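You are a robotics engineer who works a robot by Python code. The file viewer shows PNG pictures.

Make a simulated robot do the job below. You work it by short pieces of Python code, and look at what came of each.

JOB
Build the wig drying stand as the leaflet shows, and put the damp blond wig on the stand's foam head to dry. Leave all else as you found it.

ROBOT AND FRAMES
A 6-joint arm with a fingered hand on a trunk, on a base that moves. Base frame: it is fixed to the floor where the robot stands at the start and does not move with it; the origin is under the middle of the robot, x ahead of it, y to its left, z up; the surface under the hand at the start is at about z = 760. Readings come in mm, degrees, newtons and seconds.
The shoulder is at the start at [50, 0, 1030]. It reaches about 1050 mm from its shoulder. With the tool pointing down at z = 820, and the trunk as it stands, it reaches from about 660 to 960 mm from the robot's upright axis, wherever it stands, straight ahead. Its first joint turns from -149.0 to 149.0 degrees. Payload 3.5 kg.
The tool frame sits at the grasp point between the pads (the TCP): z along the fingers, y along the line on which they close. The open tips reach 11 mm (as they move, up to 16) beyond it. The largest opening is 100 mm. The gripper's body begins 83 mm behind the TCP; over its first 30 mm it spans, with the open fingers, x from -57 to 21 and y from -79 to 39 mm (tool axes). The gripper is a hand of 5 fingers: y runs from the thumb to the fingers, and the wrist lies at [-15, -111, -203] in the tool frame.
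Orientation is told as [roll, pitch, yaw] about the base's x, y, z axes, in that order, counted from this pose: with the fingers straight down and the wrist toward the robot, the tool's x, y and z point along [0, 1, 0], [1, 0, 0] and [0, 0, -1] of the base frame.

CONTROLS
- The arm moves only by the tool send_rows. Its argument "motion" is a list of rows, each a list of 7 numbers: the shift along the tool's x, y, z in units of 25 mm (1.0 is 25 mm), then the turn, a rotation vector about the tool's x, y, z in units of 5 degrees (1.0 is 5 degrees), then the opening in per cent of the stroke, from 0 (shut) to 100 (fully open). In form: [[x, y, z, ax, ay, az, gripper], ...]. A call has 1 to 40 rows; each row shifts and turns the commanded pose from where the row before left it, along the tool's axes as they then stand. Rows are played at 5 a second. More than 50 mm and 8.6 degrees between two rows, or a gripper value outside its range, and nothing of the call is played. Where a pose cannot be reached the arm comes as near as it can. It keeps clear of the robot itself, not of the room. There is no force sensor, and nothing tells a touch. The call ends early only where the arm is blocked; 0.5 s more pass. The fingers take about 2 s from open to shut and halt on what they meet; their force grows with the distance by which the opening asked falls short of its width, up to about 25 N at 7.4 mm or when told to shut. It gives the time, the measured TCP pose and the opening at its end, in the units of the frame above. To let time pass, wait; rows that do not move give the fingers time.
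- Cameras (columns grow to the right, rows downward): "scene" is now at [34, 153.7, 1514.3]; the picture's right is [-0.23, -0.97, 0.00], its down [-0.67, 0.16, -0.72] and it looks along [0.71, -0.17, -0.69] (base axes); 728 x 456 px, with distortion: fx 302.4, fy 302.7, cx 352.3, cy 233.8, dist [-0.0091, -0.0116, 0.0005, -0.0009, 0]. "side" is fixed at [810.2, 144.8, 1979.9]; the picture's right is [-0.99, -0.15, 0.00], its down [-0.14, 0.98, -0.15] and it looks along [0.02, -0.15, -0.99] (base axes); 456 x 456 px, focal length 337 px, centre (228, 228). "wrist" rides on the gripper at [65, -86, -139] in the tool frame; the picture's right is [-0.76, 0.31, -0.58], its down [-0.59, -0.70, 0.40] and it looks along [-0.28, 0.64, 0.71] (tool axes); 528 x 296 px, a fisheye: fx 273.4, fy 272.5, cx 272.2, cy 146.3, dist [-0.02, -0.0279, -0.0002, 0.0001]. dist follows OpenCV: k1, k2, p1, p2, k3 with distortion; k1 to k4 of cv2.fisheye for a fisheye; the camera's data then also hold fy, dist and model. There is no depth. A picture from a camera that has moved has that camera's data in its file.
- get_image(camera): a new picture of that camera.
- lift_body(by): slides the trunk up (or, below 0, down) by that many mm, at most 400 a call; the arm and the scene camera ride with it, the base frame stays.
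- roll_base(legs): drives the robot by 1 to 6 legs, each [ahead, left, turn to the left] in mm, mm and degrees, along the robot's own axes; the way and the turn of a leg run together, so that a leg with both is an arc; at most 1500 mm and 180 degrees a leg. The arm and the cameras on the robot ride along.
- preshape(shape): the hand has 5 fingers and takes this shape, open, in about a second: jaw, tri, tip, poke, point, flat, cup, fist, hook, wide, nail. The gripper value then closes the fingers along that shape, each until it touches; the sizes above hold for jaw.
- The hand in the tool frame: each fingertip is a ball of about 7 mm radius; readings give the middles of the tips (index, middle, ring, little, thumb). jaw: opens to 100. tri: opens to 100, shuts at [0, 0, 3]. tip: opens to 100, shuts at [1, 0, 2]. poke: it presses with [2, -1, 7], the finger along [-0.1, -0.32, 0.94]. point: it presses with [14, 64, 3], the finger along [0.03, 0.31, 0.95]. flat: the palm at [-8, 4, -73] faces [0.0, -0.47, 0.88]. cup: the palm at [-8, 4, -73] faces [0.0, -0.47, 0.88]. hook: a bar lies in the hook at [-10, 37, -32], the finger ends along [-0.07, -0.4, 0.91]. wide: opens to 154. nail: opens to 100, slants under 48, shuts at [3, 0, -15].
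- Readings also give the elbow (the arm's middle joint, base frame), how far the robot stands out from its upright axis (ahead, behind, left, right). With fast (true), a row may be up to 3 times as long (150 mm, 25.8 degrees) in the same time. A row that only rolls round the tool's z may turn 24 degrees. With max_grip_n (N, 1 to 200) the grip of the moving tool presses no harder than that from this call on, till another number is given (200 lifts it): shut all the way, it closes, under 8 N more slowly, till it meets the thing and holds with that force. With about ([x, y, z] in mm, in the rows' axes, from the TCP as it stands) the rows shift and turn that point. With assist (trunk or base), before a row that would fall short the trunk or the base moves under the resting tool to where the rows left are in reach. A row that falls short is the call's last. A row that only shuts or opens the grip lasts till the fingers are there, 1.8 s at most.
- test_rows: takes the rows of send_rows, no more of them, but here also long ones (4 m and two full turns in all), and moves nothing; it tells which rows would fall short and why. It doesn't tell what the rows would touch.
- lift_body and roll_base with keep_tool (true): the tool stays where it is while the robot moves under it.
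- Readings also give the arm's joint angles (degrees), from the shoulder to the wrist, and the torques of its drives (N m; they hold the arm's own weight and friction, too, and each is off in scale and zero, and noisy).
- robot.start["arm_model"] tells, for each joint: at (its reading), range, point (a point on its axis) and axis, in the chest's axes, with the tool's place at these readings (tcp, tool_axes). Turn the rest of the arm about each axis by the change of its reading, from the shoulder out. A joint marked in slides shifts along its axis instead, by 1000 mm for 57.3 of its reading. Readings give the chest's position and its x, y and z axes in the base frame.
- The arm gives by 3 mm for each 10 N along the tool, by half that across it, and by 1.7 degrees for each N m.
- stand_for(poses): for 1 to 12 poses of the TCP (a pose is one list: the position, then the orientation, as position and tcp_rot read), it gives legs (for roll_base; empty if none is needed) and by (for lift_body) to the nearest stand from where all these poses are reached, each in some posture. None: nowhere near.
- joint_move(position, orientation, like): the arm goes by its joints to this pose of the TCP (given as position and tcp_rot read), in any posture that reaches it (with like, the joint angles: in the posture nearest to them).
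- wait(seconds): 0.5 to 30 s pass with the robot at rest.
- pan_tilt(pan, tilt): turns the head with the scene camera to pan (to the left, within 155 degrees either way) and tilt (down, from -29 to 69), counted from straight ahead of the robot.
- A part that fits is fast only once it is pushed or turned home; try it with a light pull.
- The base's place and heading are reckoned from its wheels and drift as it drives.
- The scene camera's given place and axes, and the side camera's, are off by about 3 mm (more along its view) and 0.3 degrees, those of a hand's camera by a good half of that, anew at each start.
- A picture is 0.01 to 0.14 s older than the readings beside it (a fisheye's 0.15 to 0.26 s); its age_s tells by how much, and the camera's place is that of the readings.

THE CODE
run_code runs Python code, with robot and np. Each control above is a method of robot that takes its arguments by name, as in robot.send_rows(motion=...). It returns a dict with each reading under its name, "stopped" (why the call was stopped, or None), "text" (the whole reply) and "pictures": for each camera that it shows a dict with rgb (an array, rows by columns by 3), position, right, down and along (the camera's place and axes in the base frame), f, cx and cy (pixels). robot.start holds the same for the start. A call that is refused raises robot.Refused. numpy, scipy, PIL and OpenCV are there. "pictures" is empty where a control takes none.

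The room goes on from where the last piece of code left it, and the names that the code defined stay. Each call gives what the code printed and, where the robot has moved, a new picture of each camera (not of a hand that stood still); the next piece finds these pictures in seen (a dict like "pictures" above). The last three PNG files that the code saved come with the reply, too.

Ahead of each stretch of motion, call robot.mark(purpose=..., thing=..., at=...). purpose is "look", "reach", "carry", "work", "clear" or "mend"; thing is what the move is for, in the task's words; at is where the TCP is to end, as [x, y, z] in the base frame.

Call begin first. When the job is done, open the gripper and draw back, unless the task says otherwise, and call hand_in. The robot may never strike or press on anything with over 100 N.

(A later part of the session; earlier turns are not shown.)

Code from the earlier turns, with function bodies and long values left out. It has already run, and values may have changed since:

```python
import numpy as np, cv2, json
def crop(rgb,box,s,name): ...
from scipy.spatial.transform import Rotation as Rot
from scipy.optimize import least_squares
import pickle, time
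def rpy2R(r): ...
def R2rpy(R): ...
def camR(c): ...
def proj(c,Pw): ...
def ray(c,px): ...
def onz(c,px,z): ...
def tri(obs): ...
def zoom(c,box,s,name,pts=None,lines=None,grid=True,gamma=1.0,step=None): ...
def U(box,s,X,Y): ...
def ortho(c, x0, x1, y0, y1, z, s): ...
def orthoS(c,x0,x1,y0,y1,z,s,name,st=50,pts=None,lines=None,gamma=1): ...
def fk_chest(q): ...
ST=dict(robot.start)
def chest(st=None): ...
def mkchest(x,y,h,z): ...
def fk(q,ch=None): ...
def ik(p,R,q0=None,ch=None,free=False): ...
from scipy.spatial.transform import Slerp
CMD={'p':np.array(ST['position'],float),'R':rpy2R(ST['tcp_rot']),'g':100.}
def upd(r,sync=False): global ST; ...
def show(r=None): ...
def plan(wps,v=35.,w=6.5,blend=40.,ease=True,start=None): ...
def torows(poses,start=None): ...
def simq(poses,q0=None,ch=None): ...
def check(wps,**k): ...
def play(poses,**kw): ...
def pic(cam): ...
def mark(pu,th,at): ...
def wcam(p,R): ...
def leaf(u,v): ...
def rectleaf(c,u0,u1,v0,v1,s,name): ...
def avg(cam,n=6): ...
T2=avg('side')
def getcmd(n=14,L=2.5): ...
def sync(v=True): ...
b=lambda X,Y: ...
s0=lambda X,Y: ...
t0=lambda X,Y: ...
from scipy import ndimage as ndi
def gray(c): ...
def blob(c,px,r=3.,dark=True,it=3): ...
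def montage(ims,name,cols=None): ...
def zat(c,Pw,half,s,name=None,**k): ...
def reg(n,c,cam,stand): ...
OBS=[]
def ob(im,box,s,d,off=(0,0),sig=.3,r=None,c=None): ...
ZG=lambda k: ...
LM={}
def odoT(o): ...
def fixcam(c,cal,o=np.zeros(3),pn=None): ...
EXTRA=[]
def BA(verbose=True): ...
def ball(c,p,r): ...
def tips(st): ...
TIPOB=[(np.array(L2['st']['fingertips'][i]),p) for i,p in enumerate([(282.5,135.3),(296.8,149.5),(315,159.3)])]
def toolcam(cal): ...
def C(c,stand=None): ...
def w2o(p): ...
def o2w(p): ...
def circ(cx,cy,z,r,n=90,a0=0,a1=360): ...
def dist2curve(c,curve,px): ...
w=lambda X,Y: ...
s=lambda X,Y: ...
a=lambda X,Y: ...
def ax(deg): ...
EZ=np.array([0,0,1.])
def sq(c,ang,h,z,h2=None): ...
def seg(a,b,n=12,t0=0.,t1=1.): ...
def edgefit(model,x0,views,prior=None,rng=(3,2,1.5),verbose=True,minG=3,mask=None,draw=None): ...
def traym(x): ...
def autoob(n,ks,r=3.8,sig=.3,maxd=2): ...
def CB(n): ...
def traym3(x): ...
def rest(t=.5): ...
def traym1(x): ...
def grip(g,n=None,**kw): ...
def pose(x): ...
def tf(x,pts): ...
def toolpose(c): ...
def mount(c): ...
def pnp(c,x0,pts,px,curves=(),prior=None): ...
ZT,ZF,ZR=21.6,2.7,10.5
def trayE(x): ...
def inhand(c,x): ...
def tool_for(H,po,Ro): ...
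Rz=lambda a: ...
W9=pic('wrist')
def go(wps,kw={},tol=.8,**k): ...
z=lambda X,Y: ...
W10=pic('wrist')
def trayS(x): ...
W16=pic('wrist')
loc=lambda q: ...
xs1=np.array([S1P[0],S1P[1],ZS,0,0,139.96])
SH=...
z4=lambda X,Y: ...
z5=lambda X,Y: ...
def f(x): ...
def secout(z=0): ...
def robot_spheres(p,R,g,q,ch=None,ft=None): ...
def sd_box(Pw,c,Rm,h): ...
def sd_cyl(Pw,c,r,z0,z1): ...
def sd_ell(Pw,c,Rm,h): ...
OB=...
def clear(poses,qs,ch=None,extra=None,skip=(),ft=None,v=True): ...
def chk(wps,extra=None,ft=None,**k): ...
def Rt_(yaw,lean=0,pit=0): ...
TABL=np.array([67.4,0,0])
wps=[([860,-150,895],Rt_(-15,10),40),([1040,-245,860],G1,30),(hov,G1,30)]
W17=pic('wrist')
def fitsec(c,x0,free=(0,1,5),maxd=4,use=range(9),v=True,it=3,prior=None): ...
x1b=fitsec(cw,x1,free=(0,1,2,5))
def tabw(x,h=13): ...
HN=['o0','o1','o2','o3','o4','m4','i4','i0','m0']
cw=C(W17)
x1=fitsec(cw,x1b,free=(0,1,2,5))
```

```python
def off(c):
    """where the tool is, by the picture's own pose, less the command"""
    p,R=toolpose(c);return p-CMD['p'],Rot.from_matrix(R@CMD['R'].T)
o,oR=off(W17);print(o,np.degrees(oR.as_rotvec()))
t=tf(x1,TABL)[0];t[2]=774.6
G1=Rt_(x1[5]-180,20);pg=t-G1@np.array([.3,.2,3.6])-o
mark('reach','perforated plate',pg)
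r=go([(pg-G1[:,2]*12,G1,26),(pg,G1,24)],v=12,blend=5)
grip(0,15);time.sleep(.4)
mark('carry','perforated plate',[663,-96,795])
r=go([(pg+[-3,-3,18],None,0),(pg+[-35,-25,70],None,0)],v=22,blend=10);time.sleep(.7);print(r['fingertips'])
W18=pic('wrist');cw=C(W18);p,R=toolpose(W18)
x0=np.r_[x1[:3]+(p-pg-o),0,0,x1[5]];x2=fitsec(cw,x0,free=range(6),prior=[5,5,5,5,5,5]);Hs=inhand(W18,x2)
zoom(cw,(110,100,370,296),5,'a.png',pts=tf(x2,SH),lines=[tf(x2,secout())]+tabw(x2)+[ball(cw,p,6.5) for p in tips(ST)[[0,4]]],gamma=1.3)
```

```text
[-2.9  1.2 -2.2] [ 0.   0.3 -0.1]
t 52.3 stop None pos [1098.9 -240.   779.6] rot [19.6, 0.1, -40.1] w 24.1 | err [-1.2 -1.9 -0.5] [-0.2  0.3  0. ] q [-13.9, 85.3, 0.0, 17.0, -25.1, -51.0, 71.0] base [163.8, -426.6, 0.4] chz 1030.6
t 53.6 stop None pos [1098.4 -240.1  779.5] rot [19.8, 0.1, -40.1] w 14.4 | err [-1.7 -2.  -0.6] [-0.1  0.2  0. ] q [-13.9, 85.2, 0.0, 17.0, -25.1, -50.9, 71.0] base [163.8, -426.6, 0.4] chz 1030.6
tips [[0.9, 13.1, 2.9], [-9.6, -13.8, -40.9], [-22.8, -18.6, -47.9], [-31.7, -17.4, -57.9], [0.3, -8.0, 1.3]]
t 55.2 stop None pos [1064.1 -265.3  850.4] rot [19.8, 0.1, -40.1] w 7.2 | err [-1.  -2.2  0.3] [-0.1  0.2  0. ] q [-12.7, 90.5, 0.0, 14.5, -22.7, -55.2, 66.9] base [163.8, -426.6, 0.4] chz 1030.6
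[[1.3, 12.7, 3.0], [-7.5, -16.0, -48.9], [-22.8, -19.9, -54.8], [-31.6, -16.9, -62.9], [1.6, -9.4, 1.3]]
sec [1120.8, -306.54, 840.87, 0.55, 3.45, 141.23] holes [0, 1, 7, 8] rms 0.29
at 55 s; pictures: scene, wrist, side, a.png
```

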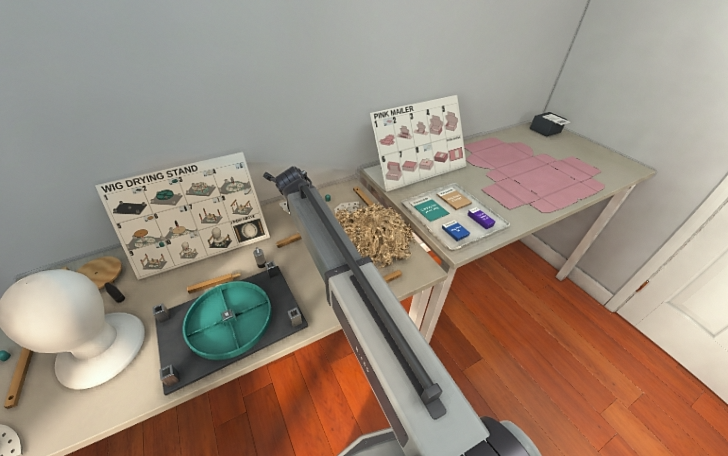

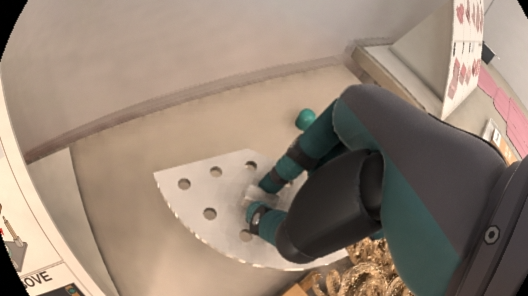

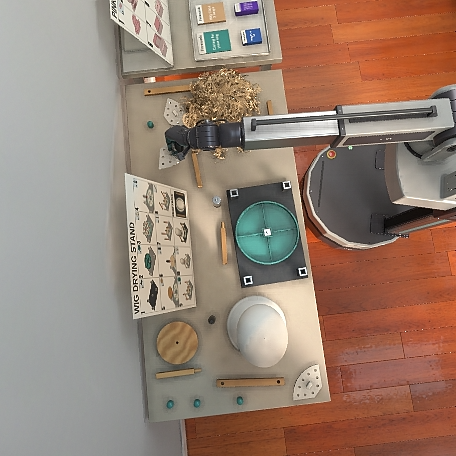

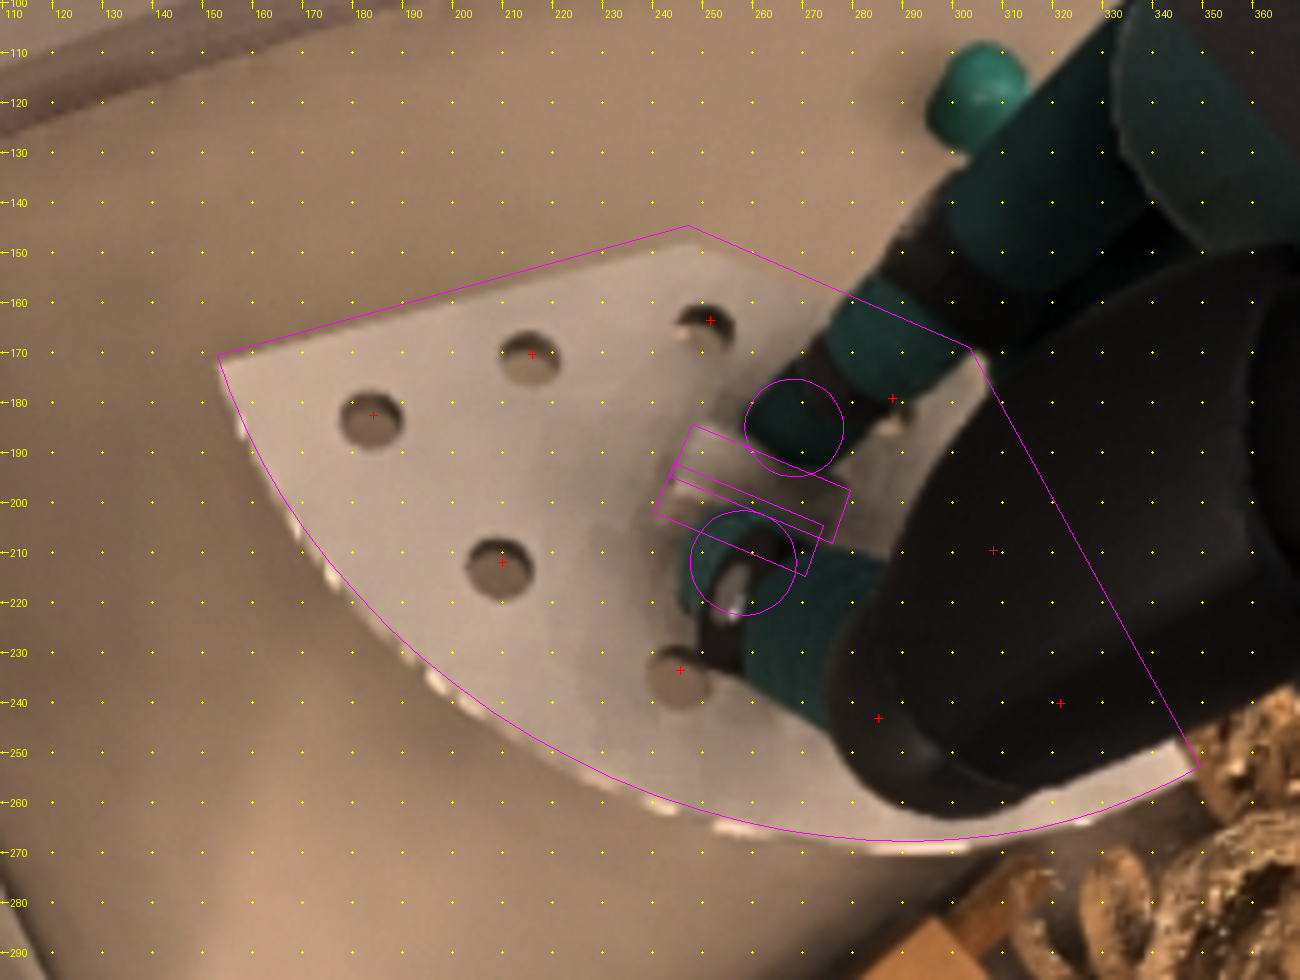

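```python
def handmask(g=10):
    m=np.zeros((296,528),np.uint8)
    poly=[(255,183),(270,165),(273,156),(286,138),(297,123),(334,90),(350,81),(380,81),(528,150),(528,296),(403,296),(381,242),(321,264),(297,268),(274,251),(246,238),(242,215),(250,200),(256,198)]
    cv2.fillPoly(m,[np.array(poly,np.int32)],1)
    if g>15:
        k=(g-10)/40;cv2.fillPoly(m,[np.array([(255,183),(255-k*1,183-k*28),(290,115),(334,90),(300,230),(380,242),(321,264+k*18),(290,268+k*16),(246-k*14,238+k*38),(242-k*14,215+k*32),(250-k*10,200+k*32),(275,200+k*36),(290,200)],np.int32)],1)
    return m>0
SECP=dict(R=107.3,e=3.2,ch=26.4,rh=3.8)
def secE(x,R=None,e=None,ch=None,rh=None):
    R=R or SECP['R'];e=e or SECP['e'];ch=ch or SECP['ch'];rh=rh or SECP['rh']
    t=(-e+np.sqrt(2*R*R-e*e))/2;a=np.degrees(np.arctan2(t,t+e))
    E=[(circ(h[0],h[1],0,rh,14,0,334),0) for h in SH]
    E+=[(seg([ch,-(ch-e),0],[t+e,-t,0],22,.05,.95),0),(seg([ch,ch-e,0],[t+e,t,0],22,.05,.95),0),(seg([ch,-(ch-e),0],[ch,ch-e,0],12,.08,.92),0),(circ(0,0,0,R,40,-a+1,a-1),0)]
    return [(tf(x,p),pl) for p,pl in E]
cw=C(W17)
y=edgefit(lambda y:[secE(np.r_[y[:2],766,0,0,y[2]],*y[3:])],[*x1[:2],x1[5],107.3,3.2,26.4,3.8],[cw],mask=[handmask(30)],rng=(2.5,1.5,1.2),prior=[3,3,2,2,2,2,1])
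SECP.update(R=y[3],e=y[4],ch=y[5],rh=y[6])
def fitsecE(c,x0,prior=[5,5,5,5,5,5],g=10,rng=(4,2.5,1.5,1.2)): return edgefit(lambda x:[secE(x)],x0,[c],mask=[handmask(g)],rng=rng,prior=prior)
cw=C(W18);x2=fitsecE(cw,x0+[3,0,0,0,0,0]);Hs=inhand(W18,x2);print(Hs[0]+Hs[1]@(TABL+8*EZ))
zoom(cw,(110,100,370,296),5,'a.png',lines=[e[0] for e in secE(x2)]+tabw(x2),gamma=1.3)
```

```text
fit [1149.8, -279.39, 139.82, 106.95, 4.67, 26.71, 4.15] sd [0.1, 0.07, 0.08, 0.08, 0.12, 0.15, 0.04] n 127 med px 0.14
fit [1119.79, -305.85, 838.58, -0.4, 1.51, 141.3] sd [0.11, 0.13, 0.25, 0.32, 0.31, 0.12] n 108 med px 0.17
[0.8 1.7 5. ]
at 55 s; pictures: a.png
```

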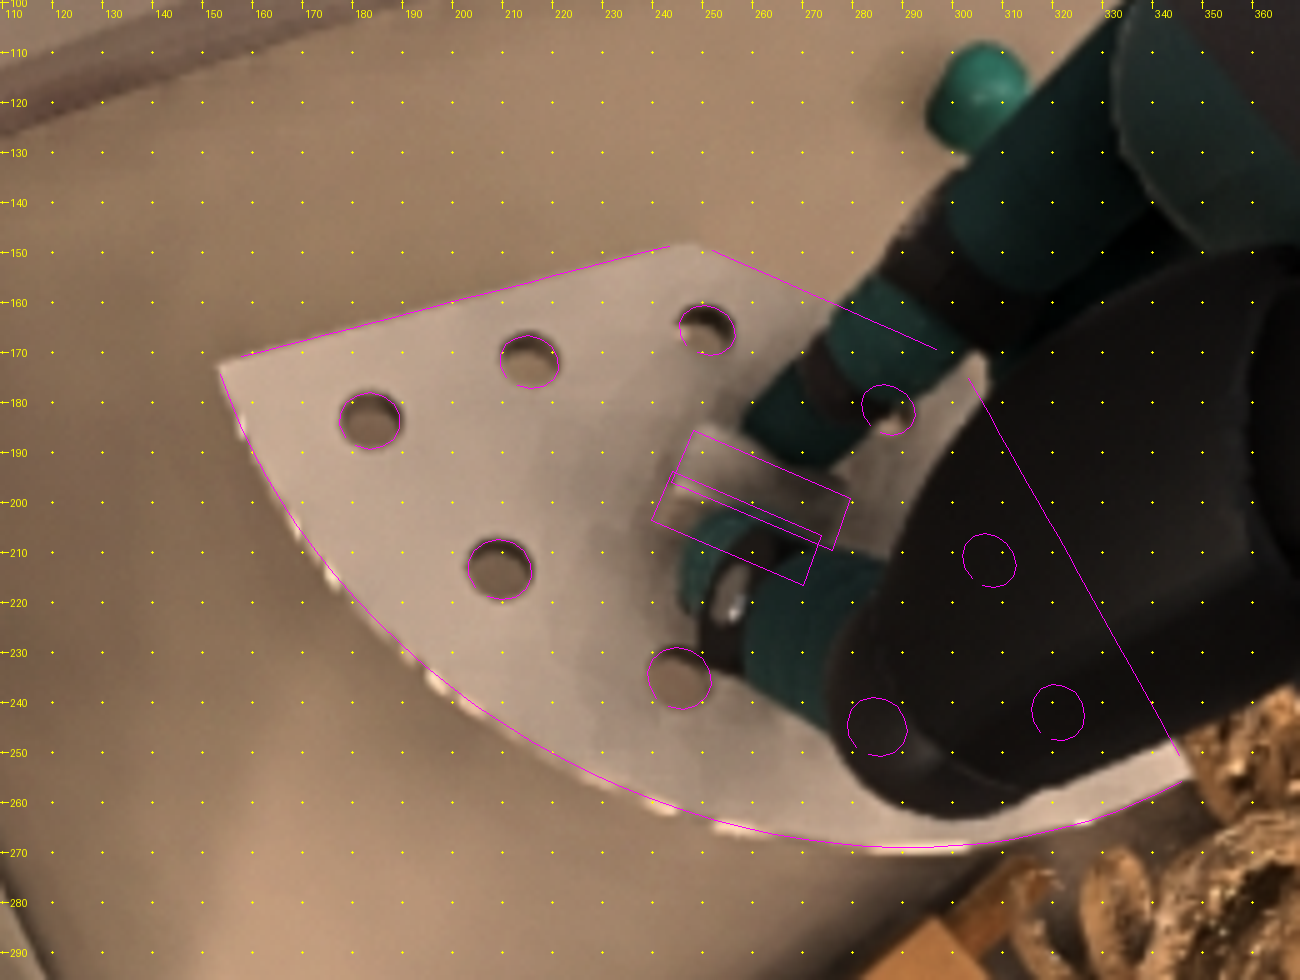

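```python
def held(H,pts,r): pts=np.atleast_2d(pts);return np.c_[H[0]+pts@H[1].T,np.full(len(pts),r)]
TRC=np.array([694.3,-36.8,0]);BAng=17.1
def secT(q,z,dr=-.5): a=BAng+q;return TRC+dr*ax(a)[0]+z*EZ,Rz(a)
p,R=tool_for(Hs,*secT(-135,808));print(p,R2rpy(R))
Rm=Slerp([0,1],Rot.from_matrix([CMD['R'],R]))
wps=[([900,-215,885],Rm(.35).as_matrix(),0),([735,-130,865],Rm(.85).as_matrix(),0),(p,R,0)]
ex=held(Hs,secout(-2)[::3],3);chk(wps,extra=ex,v=30)
```

```text
[664.3 -98.5 820.5] [19.5  1.6 60.7]
19 rows; max ik err 0.0 qmin [-22.   87.6   0.    1.7 -21.3 -71.2 -38.7] qmax [-13.   93.9   0.   13.8  36.9 -51.9  64.5] max step [1.5 1.5 0.  1.5 4.8 2.5 7.4] end [-22.   87.6   0.    1.7  36.9 -71.2 -38.7]
clear {'leaflet': (35, 2, 38), 'table': (42, 18, 32), 'column': (22, 9, 34), 'sockets': (42, 10, 33)}
at 55 s; pictures: none, as the robot has not moved
```

```python
r=go(wps,v=30);time.sleep(.8)
W19=pic('wrist');cw=C(W19)
def predict(c,H):
    p,R=toolpose(c);return np.r_[p+R@H[0],Rot.from_matrix(R@H[1]).as_euler('xyz',degrees=True)]
x2=fitsecE(cw,predict(W19,Hs));
def trayF(x,arcs=((0,360),)):
    E=[]
    for a0,a1 in arcs:
        n=int((a1-a0)/3);E+=[(circ(0,0,ZT,112.7,n,a0,a1),0),(circ(0,0,ZT,108.1,n,a0,a1),0)]
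    for k in range(4):
        Q=Rz(90*k).T;E+=[(seg([22,1.5,ZR],[100,1.5,ZR],16)@Q,-1),(seg([22,-1.5,ZR],[100,-1.5,ZR],16)@Q,1)]
    return [(tf(x,p),pl) for p,pl in E]
def polymask(c,pts,dil=2):
    m=np.zeros(c['rgb'].shape[:2],np.uint8);cv2.fillPoly(m,[cv2.convexHull(np.clip(proj(c,pts),-2000,2000).round().astype(np.int32))],1);return ndi.binary_dilation(m>0,iterations=dil)
def fittray(c,x0,hide=(),g=10,prior=[4,4,1,.3,.3,2]):
    m=handmask(g)
    for h in hide:m|=polymask(c,h)
    return edgefit(lambda x:[trayF(x)],x0,[c],mask=[m],prior=prior,rng=(3,2,1.2))
xt=fittray(cw,[*TRC[:2],775.5,0,0,BAng],[tf(x2,np.vstack([secout(),secout(-5)]))])
zoom(cw,(60,60,400,296),4,'a.png',lines=[e[0] for e in secE(x2)]+[e[0] for e in trayF(xt)])
```

```text
t 60.0 stop None pos [665.3 -98.3 819.3] rot [19.6, 2.0, 60.5] w 7.2 | err [ 1.   0.2 -1.2] [-0.3  0.3 -0.2] q [-21.6, 87.7, 0.0, 1.8, 36.9, -71.7, -38.4] base [163.8, -426.6, 0.4] chz 1029.6
fit [694.28, -37.48, 805.71, -0.52, -0.58, -118.53] sd [0.13, 0.12, 0.24, 0.29, 0.31, 0.1] n 113 med px 0.18
fit [693.72, -36.13, 774.97, 0.17, 0.08, 17.64] sd [0.05, 0.09, 0.17, 0.1, 0.08, 0.15] n 156 med px 0.16
at 60 s; pictures: scene, wrist, side, a.png
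```

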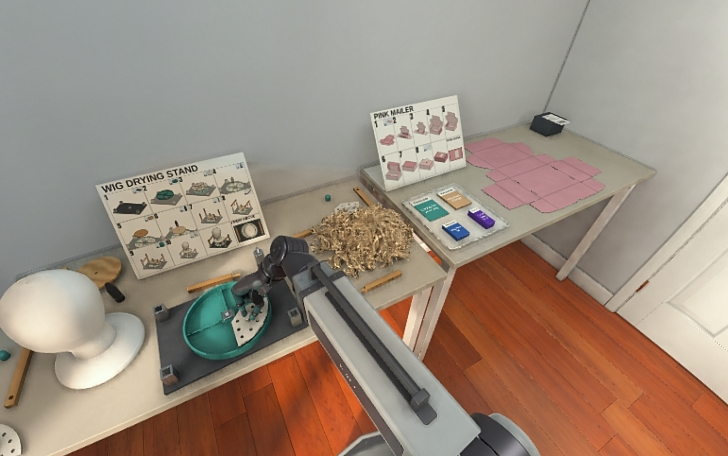

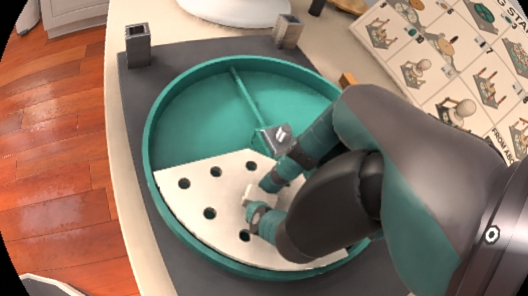

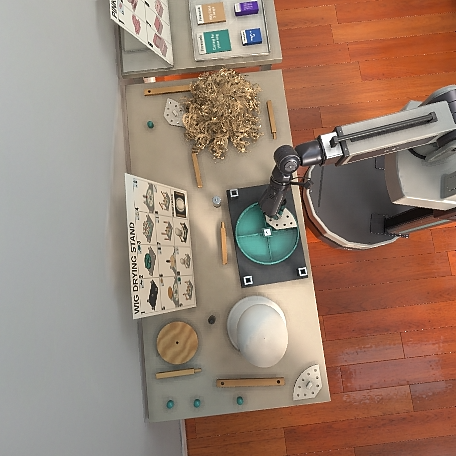

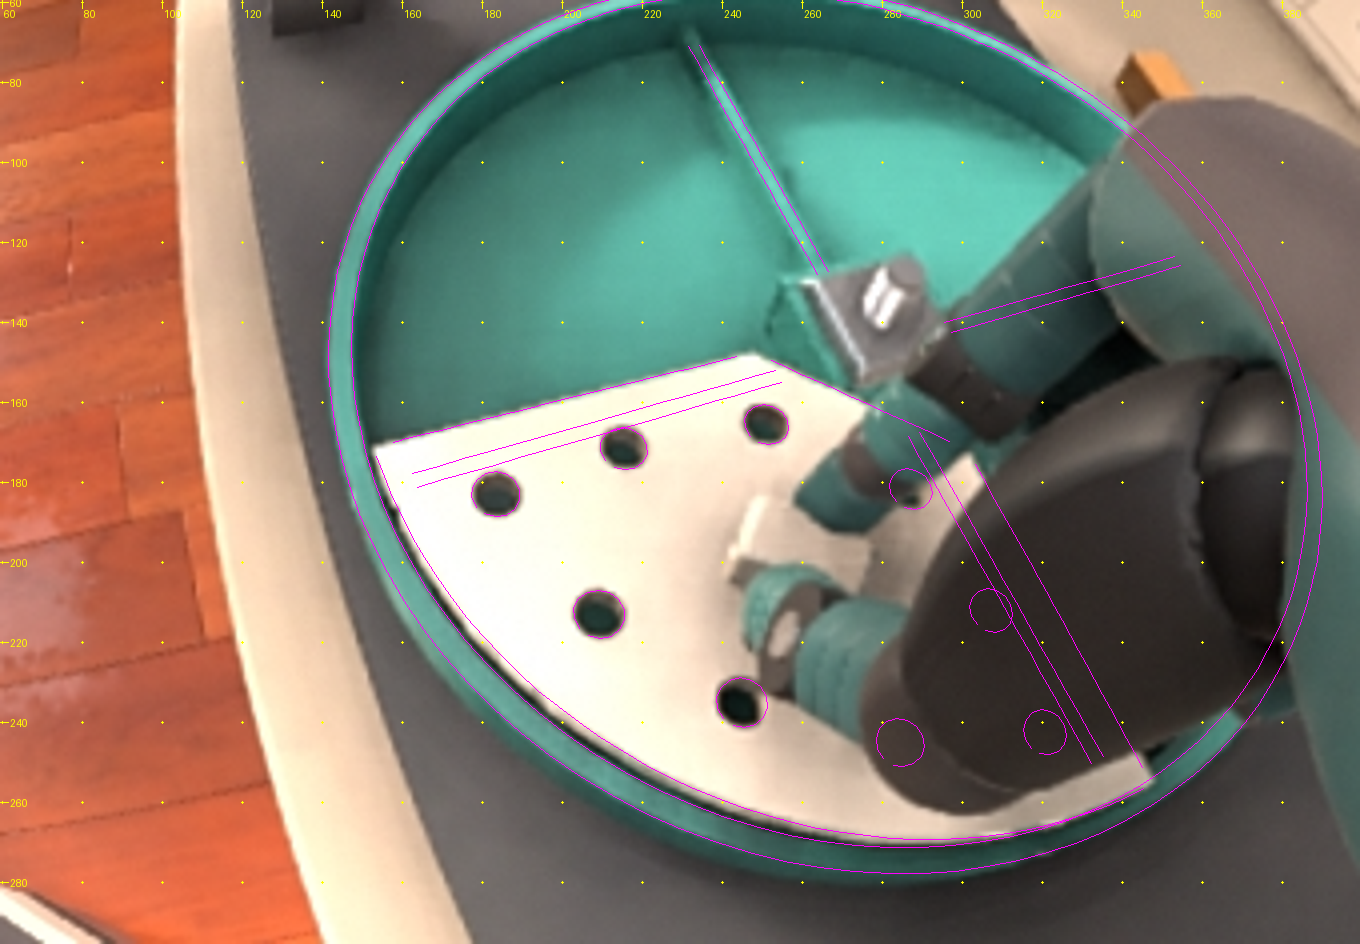

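```python
def delta(xc,pt,Rt,piv=None):
    po,Ro=pose(xc);D=Rt@Ro.T;return np.array(pt)+D@(CMD['p']-po),D@CMD['R']
TRC=np.array([xt[0],xt[1],0]);BAng=17.4
p,R=delta(x2,*secT(-135,782.7,-.7));print(p,CMD['p'])
mark('carry','perforated plate',p)
r=go([(p+19.5*EZ,R,0),(p+8*EZ,R,0),(p-2.5*EZ,R,0)],v=6,blend=2);r=rest();print(r['fingertips'],r['joint torques'])
W20=pic('wrist');cw=C(W20)
x3=fitsecE(cw,predict(W20,inhand(W19,x2)));xt=fittray(cw,xt,[tf(x3,np.vstack([secout(),secout(-5)]))])
zoom(cw,(100,80,400,296),4.5,'a.png',lines=[e[0] for e in secE(x3)][-4:])
```

```text
[664.9 -97.1 796.9] [664.3 -98.5 820.5]
t 61.4 stop None pos [664.8 -96.9 801.3] rot [19.1, 0.9, 61.5] w 7.0 | err [-0.1  0.2  6.9] [ 0.1  0.1 -0.1] q [-21.7, 85.3, 0.0, 1.9, 38.0, -69.6, -41.5] base [163.8, -426.6, 0.4] chz 1030.1
t 61.9 stop None pos [665.  -96.9 801.2] rot [19.1, 0.8, 61.5] w 7.0 | err [0.1 0.2 6.8] [ 0.2  0.  -0.1] q [-21.7, 85.3, 0.0, 1.9, 38.0, -69.6, -41.5] base [163.8, -426.6, 0.4] chz 1029.8
[[1.8, 10.2, 3.6], [-7.5, -16.0, -48.9], [-22.8, -19.9, -54.8], [-31.6, -16.9, -62.9], [0.8, -10.4, 1.3]] [0.26, 6.54, -0.85, 0.43, -1.23, 0.43, -0.31]
fit [693.12, -34.15, 793.81, 2.9, 3.59, -115.24] sd [0.1, 0.16, 0.23, 0.35, 0.37, 0.11] n 120 med px 0.16
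fit [693.96, -36.9, 776.4, 0.05, -0.03, 17.22] sd [0.04, 0.07, 0.13, 0.08, 0.06, 0.08] n 183 med px 0.15
at 62 s; pictures: scene, wrist, side, a.png
```

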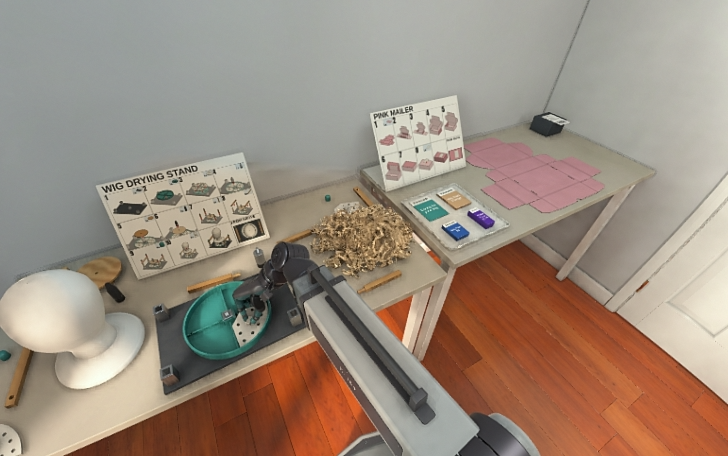

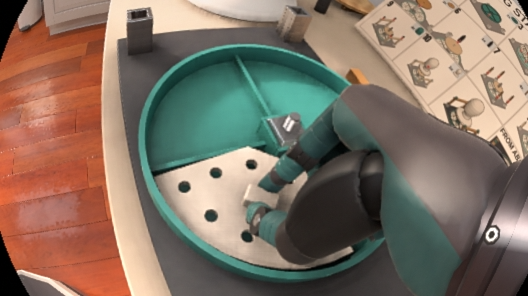

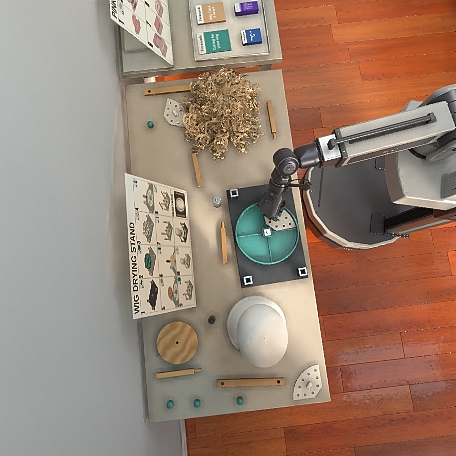

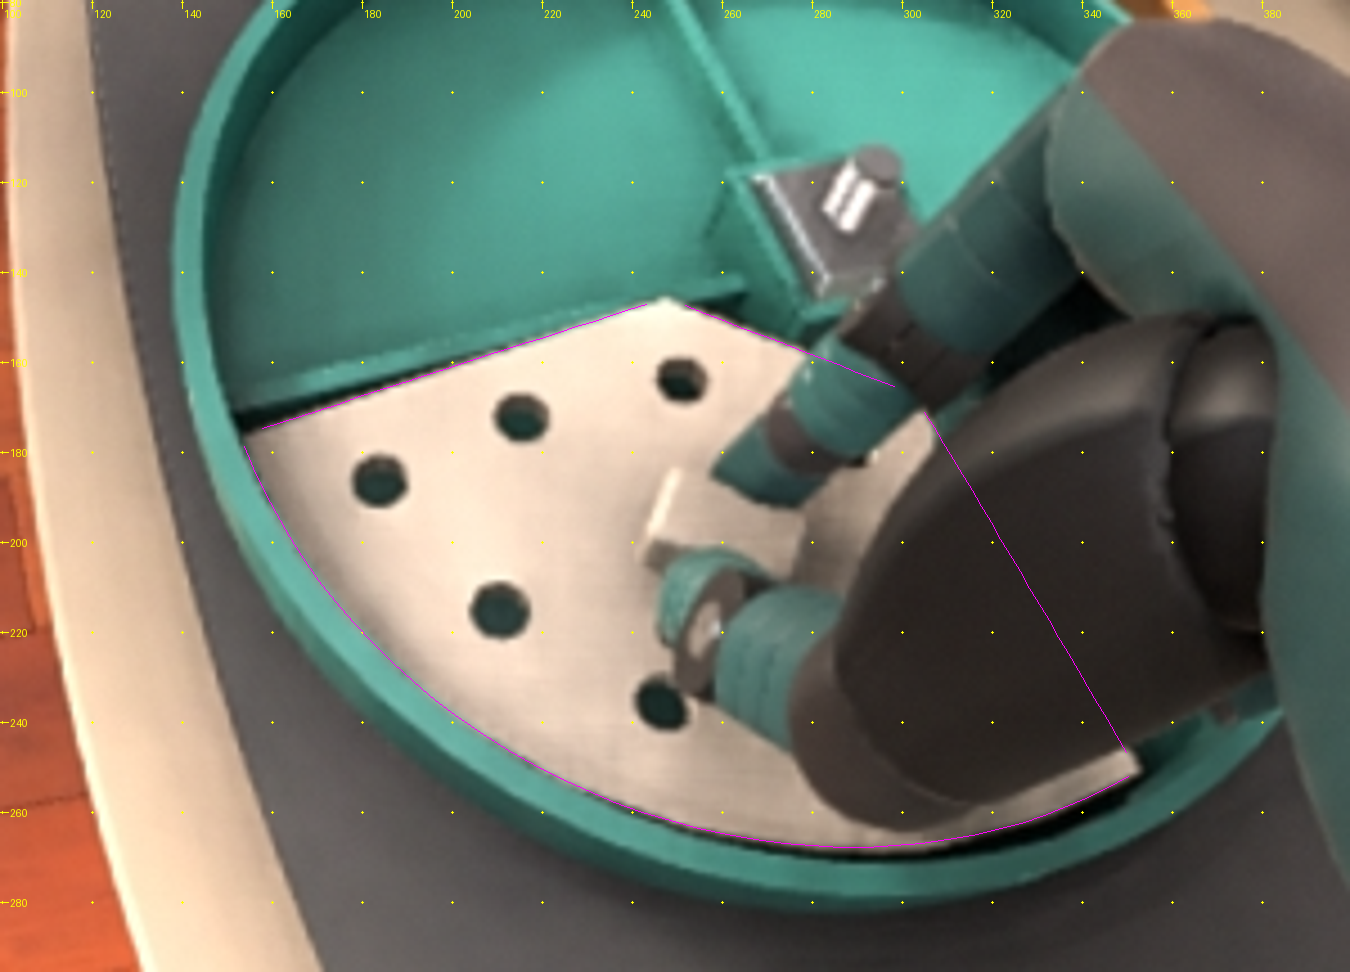

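```python
def planar(xc,piv,pt,yaw):
    """shift and turn about z so that the object's point piv goes to pt (xy)"""
    a=tf(xc,piv)[0];D=Rz(yaw-xc[5]);p=np.array([pt[0],pt[1],a[2]])+D@(CMD['p']-a);return p,D@CMD['R']
TRC=np.array([xt[0],xt[1],0]);BAng=17.25
pt,Rt=secT(-135,0,.2);p,R=planar(x3,TABL,pt+Rt@TABL,BAng-135);print(p-CMD['p'])
mark('mend','perforated plate',p+2*EZ)
r=go([(CMD['p']+8*EZ,None,0),(p+9*EZ,R,0),(p+8.5*EZ,R,0),(p+1.5*EZ,R,0)],v=4,w=1.5,blend=1,ease=False);r=rest();print(r['fingertips'],r['joint torques'])
W21=pic('wrist');cw=C(W21)
x4=fitsecE(cw,predict(W21,inhand(W20,x3)));xt=fittray(cw,xt,[tf(x4,np.vstack([secout(),secout(-5)]))])
zoom(cw,(100,80,400,296),4.5,'a.png',lines=[e[0] for e in secE(x4)][-4:])
```

```text
[-2.  -1.8  0. ]
t 63.5 stop None pos [ 664.  -100.   797.8] rot [18.9, 1.1, 59.0] w 7.1 | err [ 1.2 -1.2  1.9] [-0.1  0.  -0.1] q [-21.8, 85.0, 0.0, 1.3, 37.2, -67.6, -39.4] base [163.8, -426.6, 0.4] chz 1028.7
t 64.0 stop None pos [ 664.  -100.1  797.9] rot [18.9, 1.1, 59.0] w 7.1 | err [ 1.2 -1.3  2. ] [-0.1  0.  -0.1] q [-21.8, 85.0, 0.0, 1.3, 37.2, -67.7, -39.4] base [163.8, -426.6, 0.4] chz 1028.7
[[1.2, 11.2, 2.4], [-7.5, -16.0, -48.9], [-22.8, -19.9, -54.8], [-31.6, -16.9, -62.9], [0.8, -10.4, 1.3]] [0.31, 13.99, -0.86, -2.89, 0.74, 0.34, -0.05]
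fit [692.76, -37.61, 783.93, -0.97, 1.36, -118.49] sd [0.12, 0.22, 0.29, 0.36, 0.33, 0.12] n 92 med px 0.11
fit [693.34, -36.98, 774.55, 0.01, 0.04, 17.03] sd [0.04, 0.09, 0.16, 0.1, 0.06, 0.09] n 172 med px 0.18
at 64 s; pictures: scene, wrist, side, a.png
```

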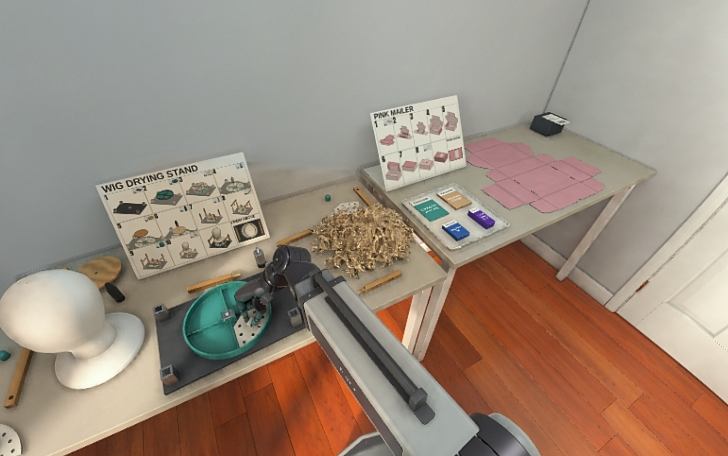

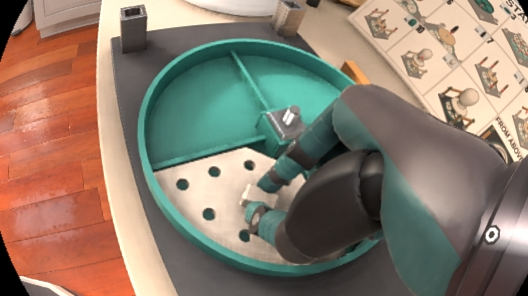

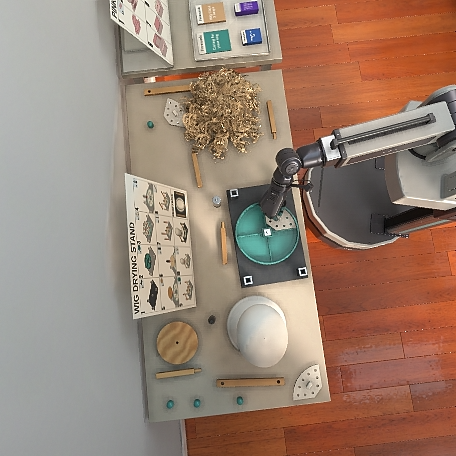

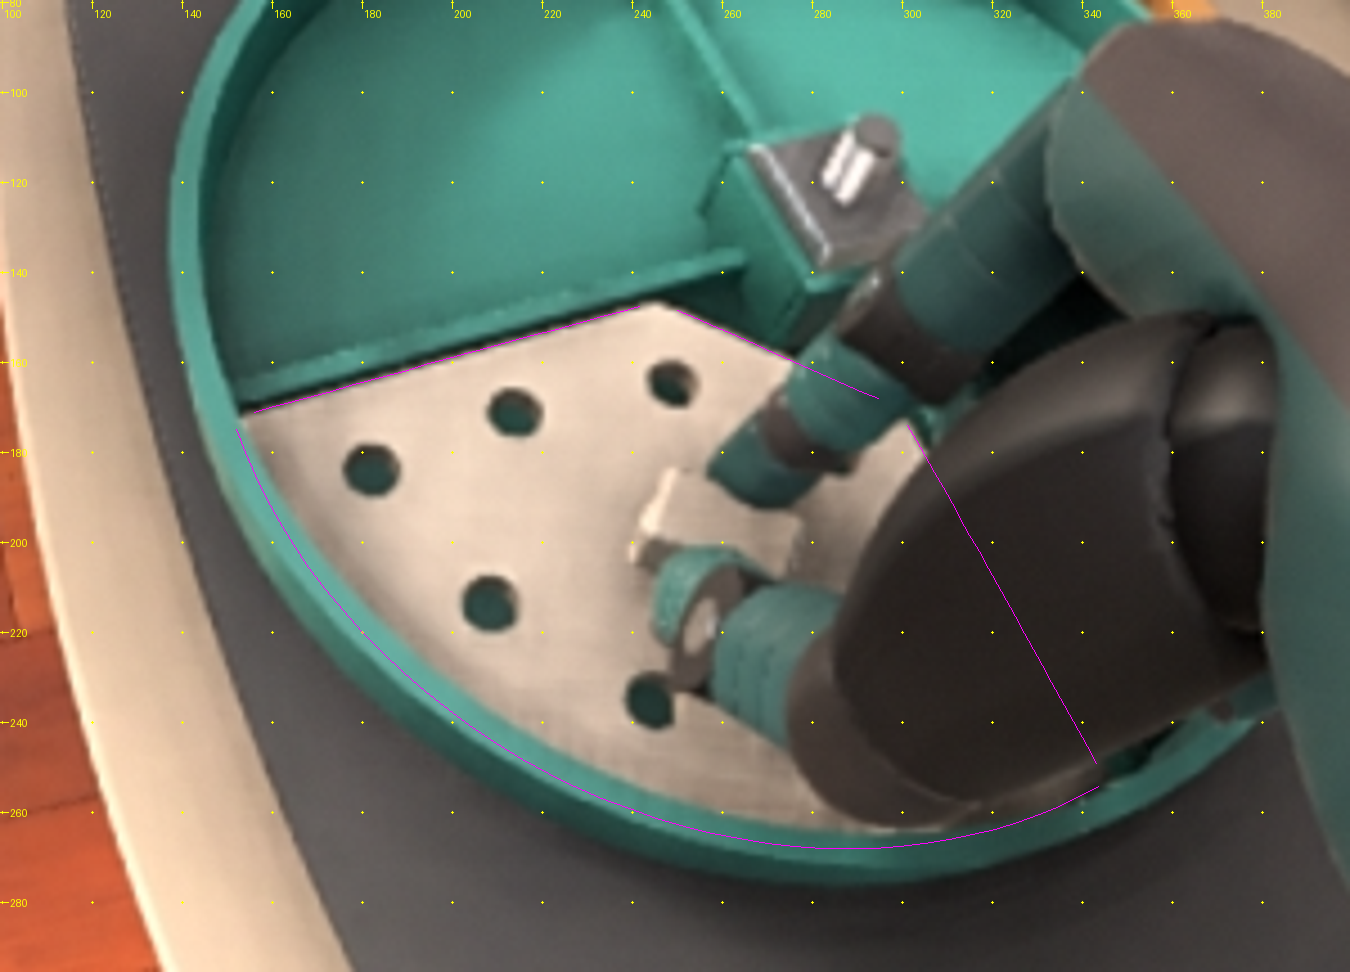

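```python
pp=CMD['p'].copy();mark('work','perforated plate',pp+6*EZ)
r=go([(pp-4*EZ,None,0),(pp-4.2*EZ,None,0),(pp+7*EZ,None,0)],v=3,blend=0,ease=False);r=rest();print(r['fingertips'],r['joint torques'])
W22=pic('wrist');cw=C(W22)
x5=fitsecE(cw,predict(W22,inhand(W21,x4)));xt=fittray(cw,xt,[tf(x5,np.vstack([secout(),secout(-5)]))],prior=[4,4,3,3,3,2])
montage([zoom(w_,(130,100,370,296),3,None) for w_ in (W21,W22)],'a.png')
```

```text
t 65.5 stop None pos [661.4 -96.8 802.8] rot [18.8, 1.1, 59.0] w 7.1 | err [-1.4  2.  -0.1] [-0.2 -0.1 -0.1] q [-22.0, 85.7, 0.0, 1.3, 37.0, -68.1, -38.8] base [163.8, -426.6, 0.4] chz 1028.7
t 66.0 stop None pos [661.5 -96.8 802.7] rot [18.9, 1.1, 59.0] w 7.1 | err [-1.3  2.  -0.2] [-0.1  0.  -0.1] q [-22.0, 85.7, 0.0, 1.3, 37.0, -68.1, -38.9] base [163.8, -426.6, 0.4] chz 1028.7
[[2.1, 12.5, 2.7], [-7.5, -16.0, -48.9], [-22.8, -19.9, -54.8], [-31.6, -16.9, -62.9], [0.9, -9.6, 1.7]] [0.32, 14.01, -0.87, -2.46, 0.84, 0.4, -0.02]
fit [693.23, -33.28, 790.25, -0.07, 1.95, -117.89] sd [0.12, 0.18, 0.27, 0.4, 0.36, 0.12] n 118 med px 0.20
fit [694.21, -35.27, 775.99, 0.12, -0.05, 17.62] sd [0.04, 0.08, 0.15, 0.08, 0.07, 0.12] n 166 med px 0.16
at 66 s; pictures: scene, wrist, side, a.png
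```

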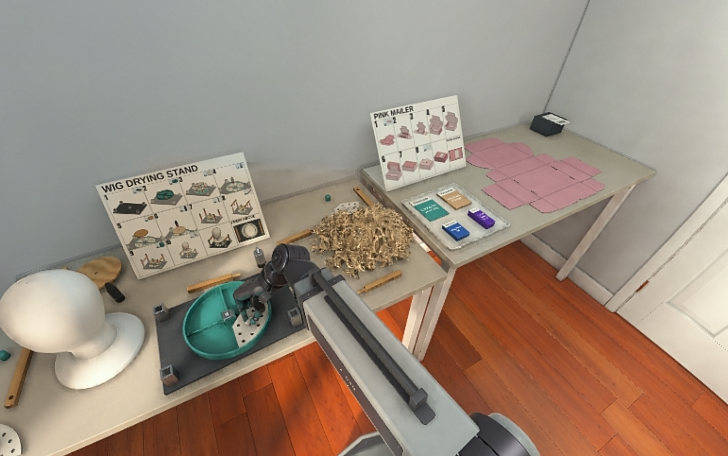

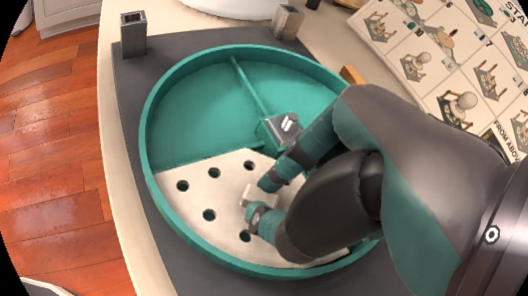

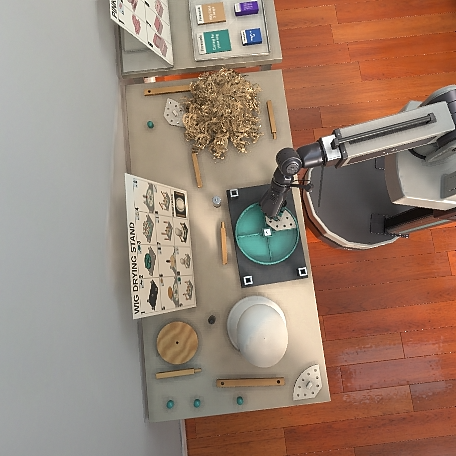

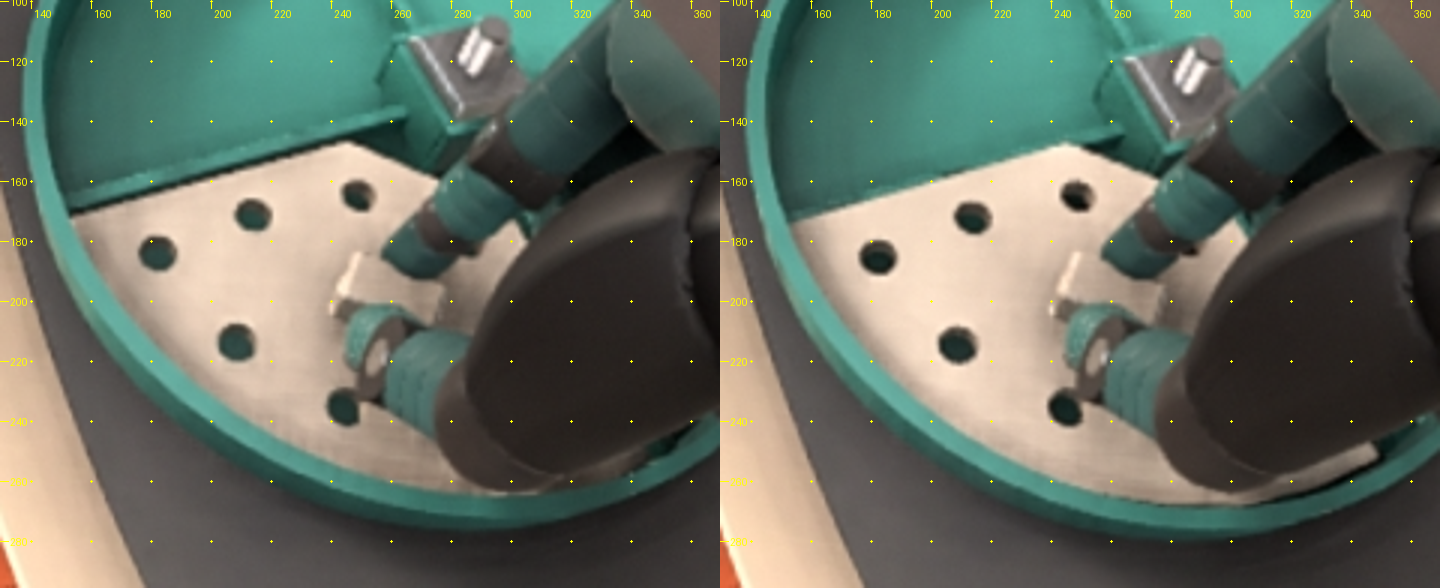

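```python
mark('carry','perforated plate',pp)
r=go([(pp+[.5,-.8,.5],None,0)],v=4,ease=False)
mark('clear','perforated plate',pp+50*EZ)
grip(26)
cs=C(T2);xs2=fitsec(C(seen['side']),[1147,-400,766,0,0,-137.5],use=[0,1,3,4,5,6,7,8]);
g2=tf(xs2,TABL)[0];G2=Rt_(xs2[5]+180,-12);hov=np.array([g2[0],g2[1],779])-G2[:,2]*40;print(g2,hov)
wps=[(pp+[3,-2,45],None,28),([800,-200,890],Rt_(50,8),28),([1020,-395,890],G2,28),(hov,G2,28)]
chk(wps);zoom(C(seen['side']),(150,90,200,135),14,'a.png',pts=tf(xs2,SH))
```

```text
t 66.9 stop None pos [663.5 -99.9 797.7] rot [18.9, 1.1, 59.0] w 7.0 | err [ 0.2 -0.3  1.3] [-0.1  0.  -0.1] q [-21.8, 85.0, 0.0, 1.3, 37.2, -67.6, -39.4] base [163.8, -426.6, 0.4] chz 1028.7
t 68.6 stop None pos [663.4 -99.9 797.8] rot [18.9, 1.1, 59.0] w 27.6 | err [ 0.1 -0.3  1.4] [-0.1  0.  -0.1] q [-21.8, 85.1, 0.0, 1.3, 37.2, -67.7, -39.4] base [163.8, -426.6, 0.4] chz 1028.7
tips [[-0.1, 20.1, 4.4], [-9.2, -12.8, -34.1], [-24.5, -15.5, -42.6], [-33.0, -16.8, -52.9], [0.3, -21.0, 3.1]]
sec [1146.63, -398.13, 766.0, 0.0, 0.0, -137.73] holes [3, 4, 5, 6, 7, 8] rms 0.23
[1096.8 -443.5  766. ] [1091.2 -437.3  818.1]
20 rows; max ik err 0.0 qmin [-21.7  86.7   0.    1.4  20.1 -72.4 -58.3] qmax [  5.4  96.1   0.   17.3  37.  -57.4 -37.1] max step [2.2 2.7 0.  1.3 1.6 2.5 1.8] end [  5.4  89.3   0.   17.3  23.  -57.4 -58.3]
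clear {'table': (40, 0, 12)}
at 69 s; pictures: scene, wrist, side, a.png
```

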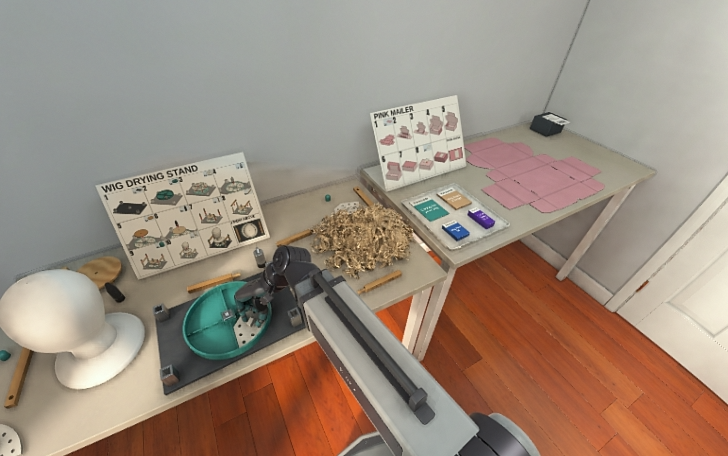

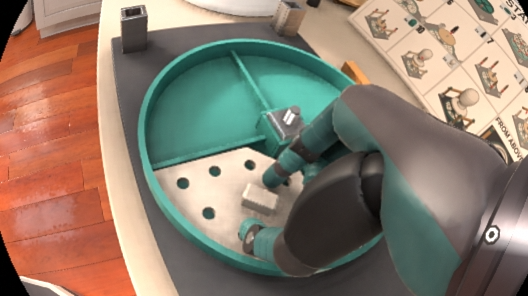

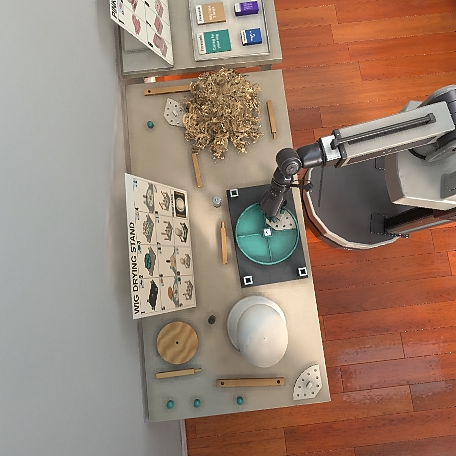

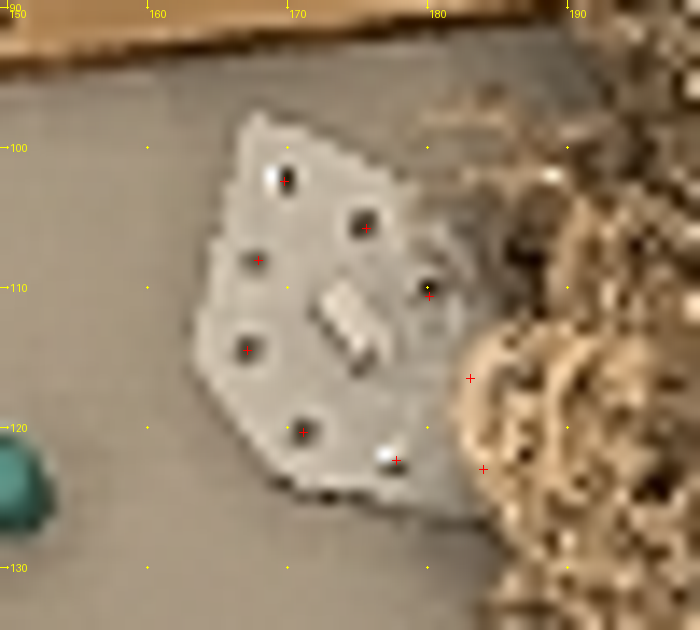

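```python
OB['wig']=lambda X:sd_ell(X,np.array([925.,-500,761]),np.eye(3),np.array([130,150,100.]))
chk(wps+[([g2[0],g2[1],779],G2,28)])
mark('reach','perforated plate',[g2[0],g2[1],779])
r=go(wps);time.sleep(.8)
W23=pic('wrist');cw=C(W23)
x1=fitsec(cw,xs2);x1=fitsec(cw,x1,free=(0,1,2,5))
zoom(cw,(60,60,400,296),4,'a.png',pts=tf(x1,SH),lines=[tf(x1,secout())]+tabw(x1))
```

```text
21 rows; max ik err 0.0 qmin [-21.7  86.5   0.    1.4  20.2 -72.4 -60.1] qmax [  5.8  96.1   0.   17.8  37.  -54.9 -37.1] max step [2.2 2.7 0.  1.3 1.6 2.5 1.8] end [  5.8  86.5   0.   17.8  24.  -54.9 -60.1]
clear {'table': (8, 20, 11), 'wig': (9, 20, 14)}
t 73.6 stop None pos [1091.6 -440.2  819.8] rot [-12.0, -0.1, 42.2] w 29.9 | err [ 0.4 -2.9  1.7] [ 0.1 -0.1 -0.1] q [5.7, 89.3, 0.0, 17.3, 23.3, -57.4, -58.6] base [163.8, -426.6, 0.4] chz 1030.2
sec [1147.25, -398.76, 766.0, 0.0, 0.0, -137.53] holes [2, 6, 7, 8] rms 0.66
sec [1149.43, -398.88, 762.97, 0.0, 0.0, -137.3] holes [2, 6, 7, 8] rms 0.47
at 74 s; pictures: scene, wrist, side, a.png
```

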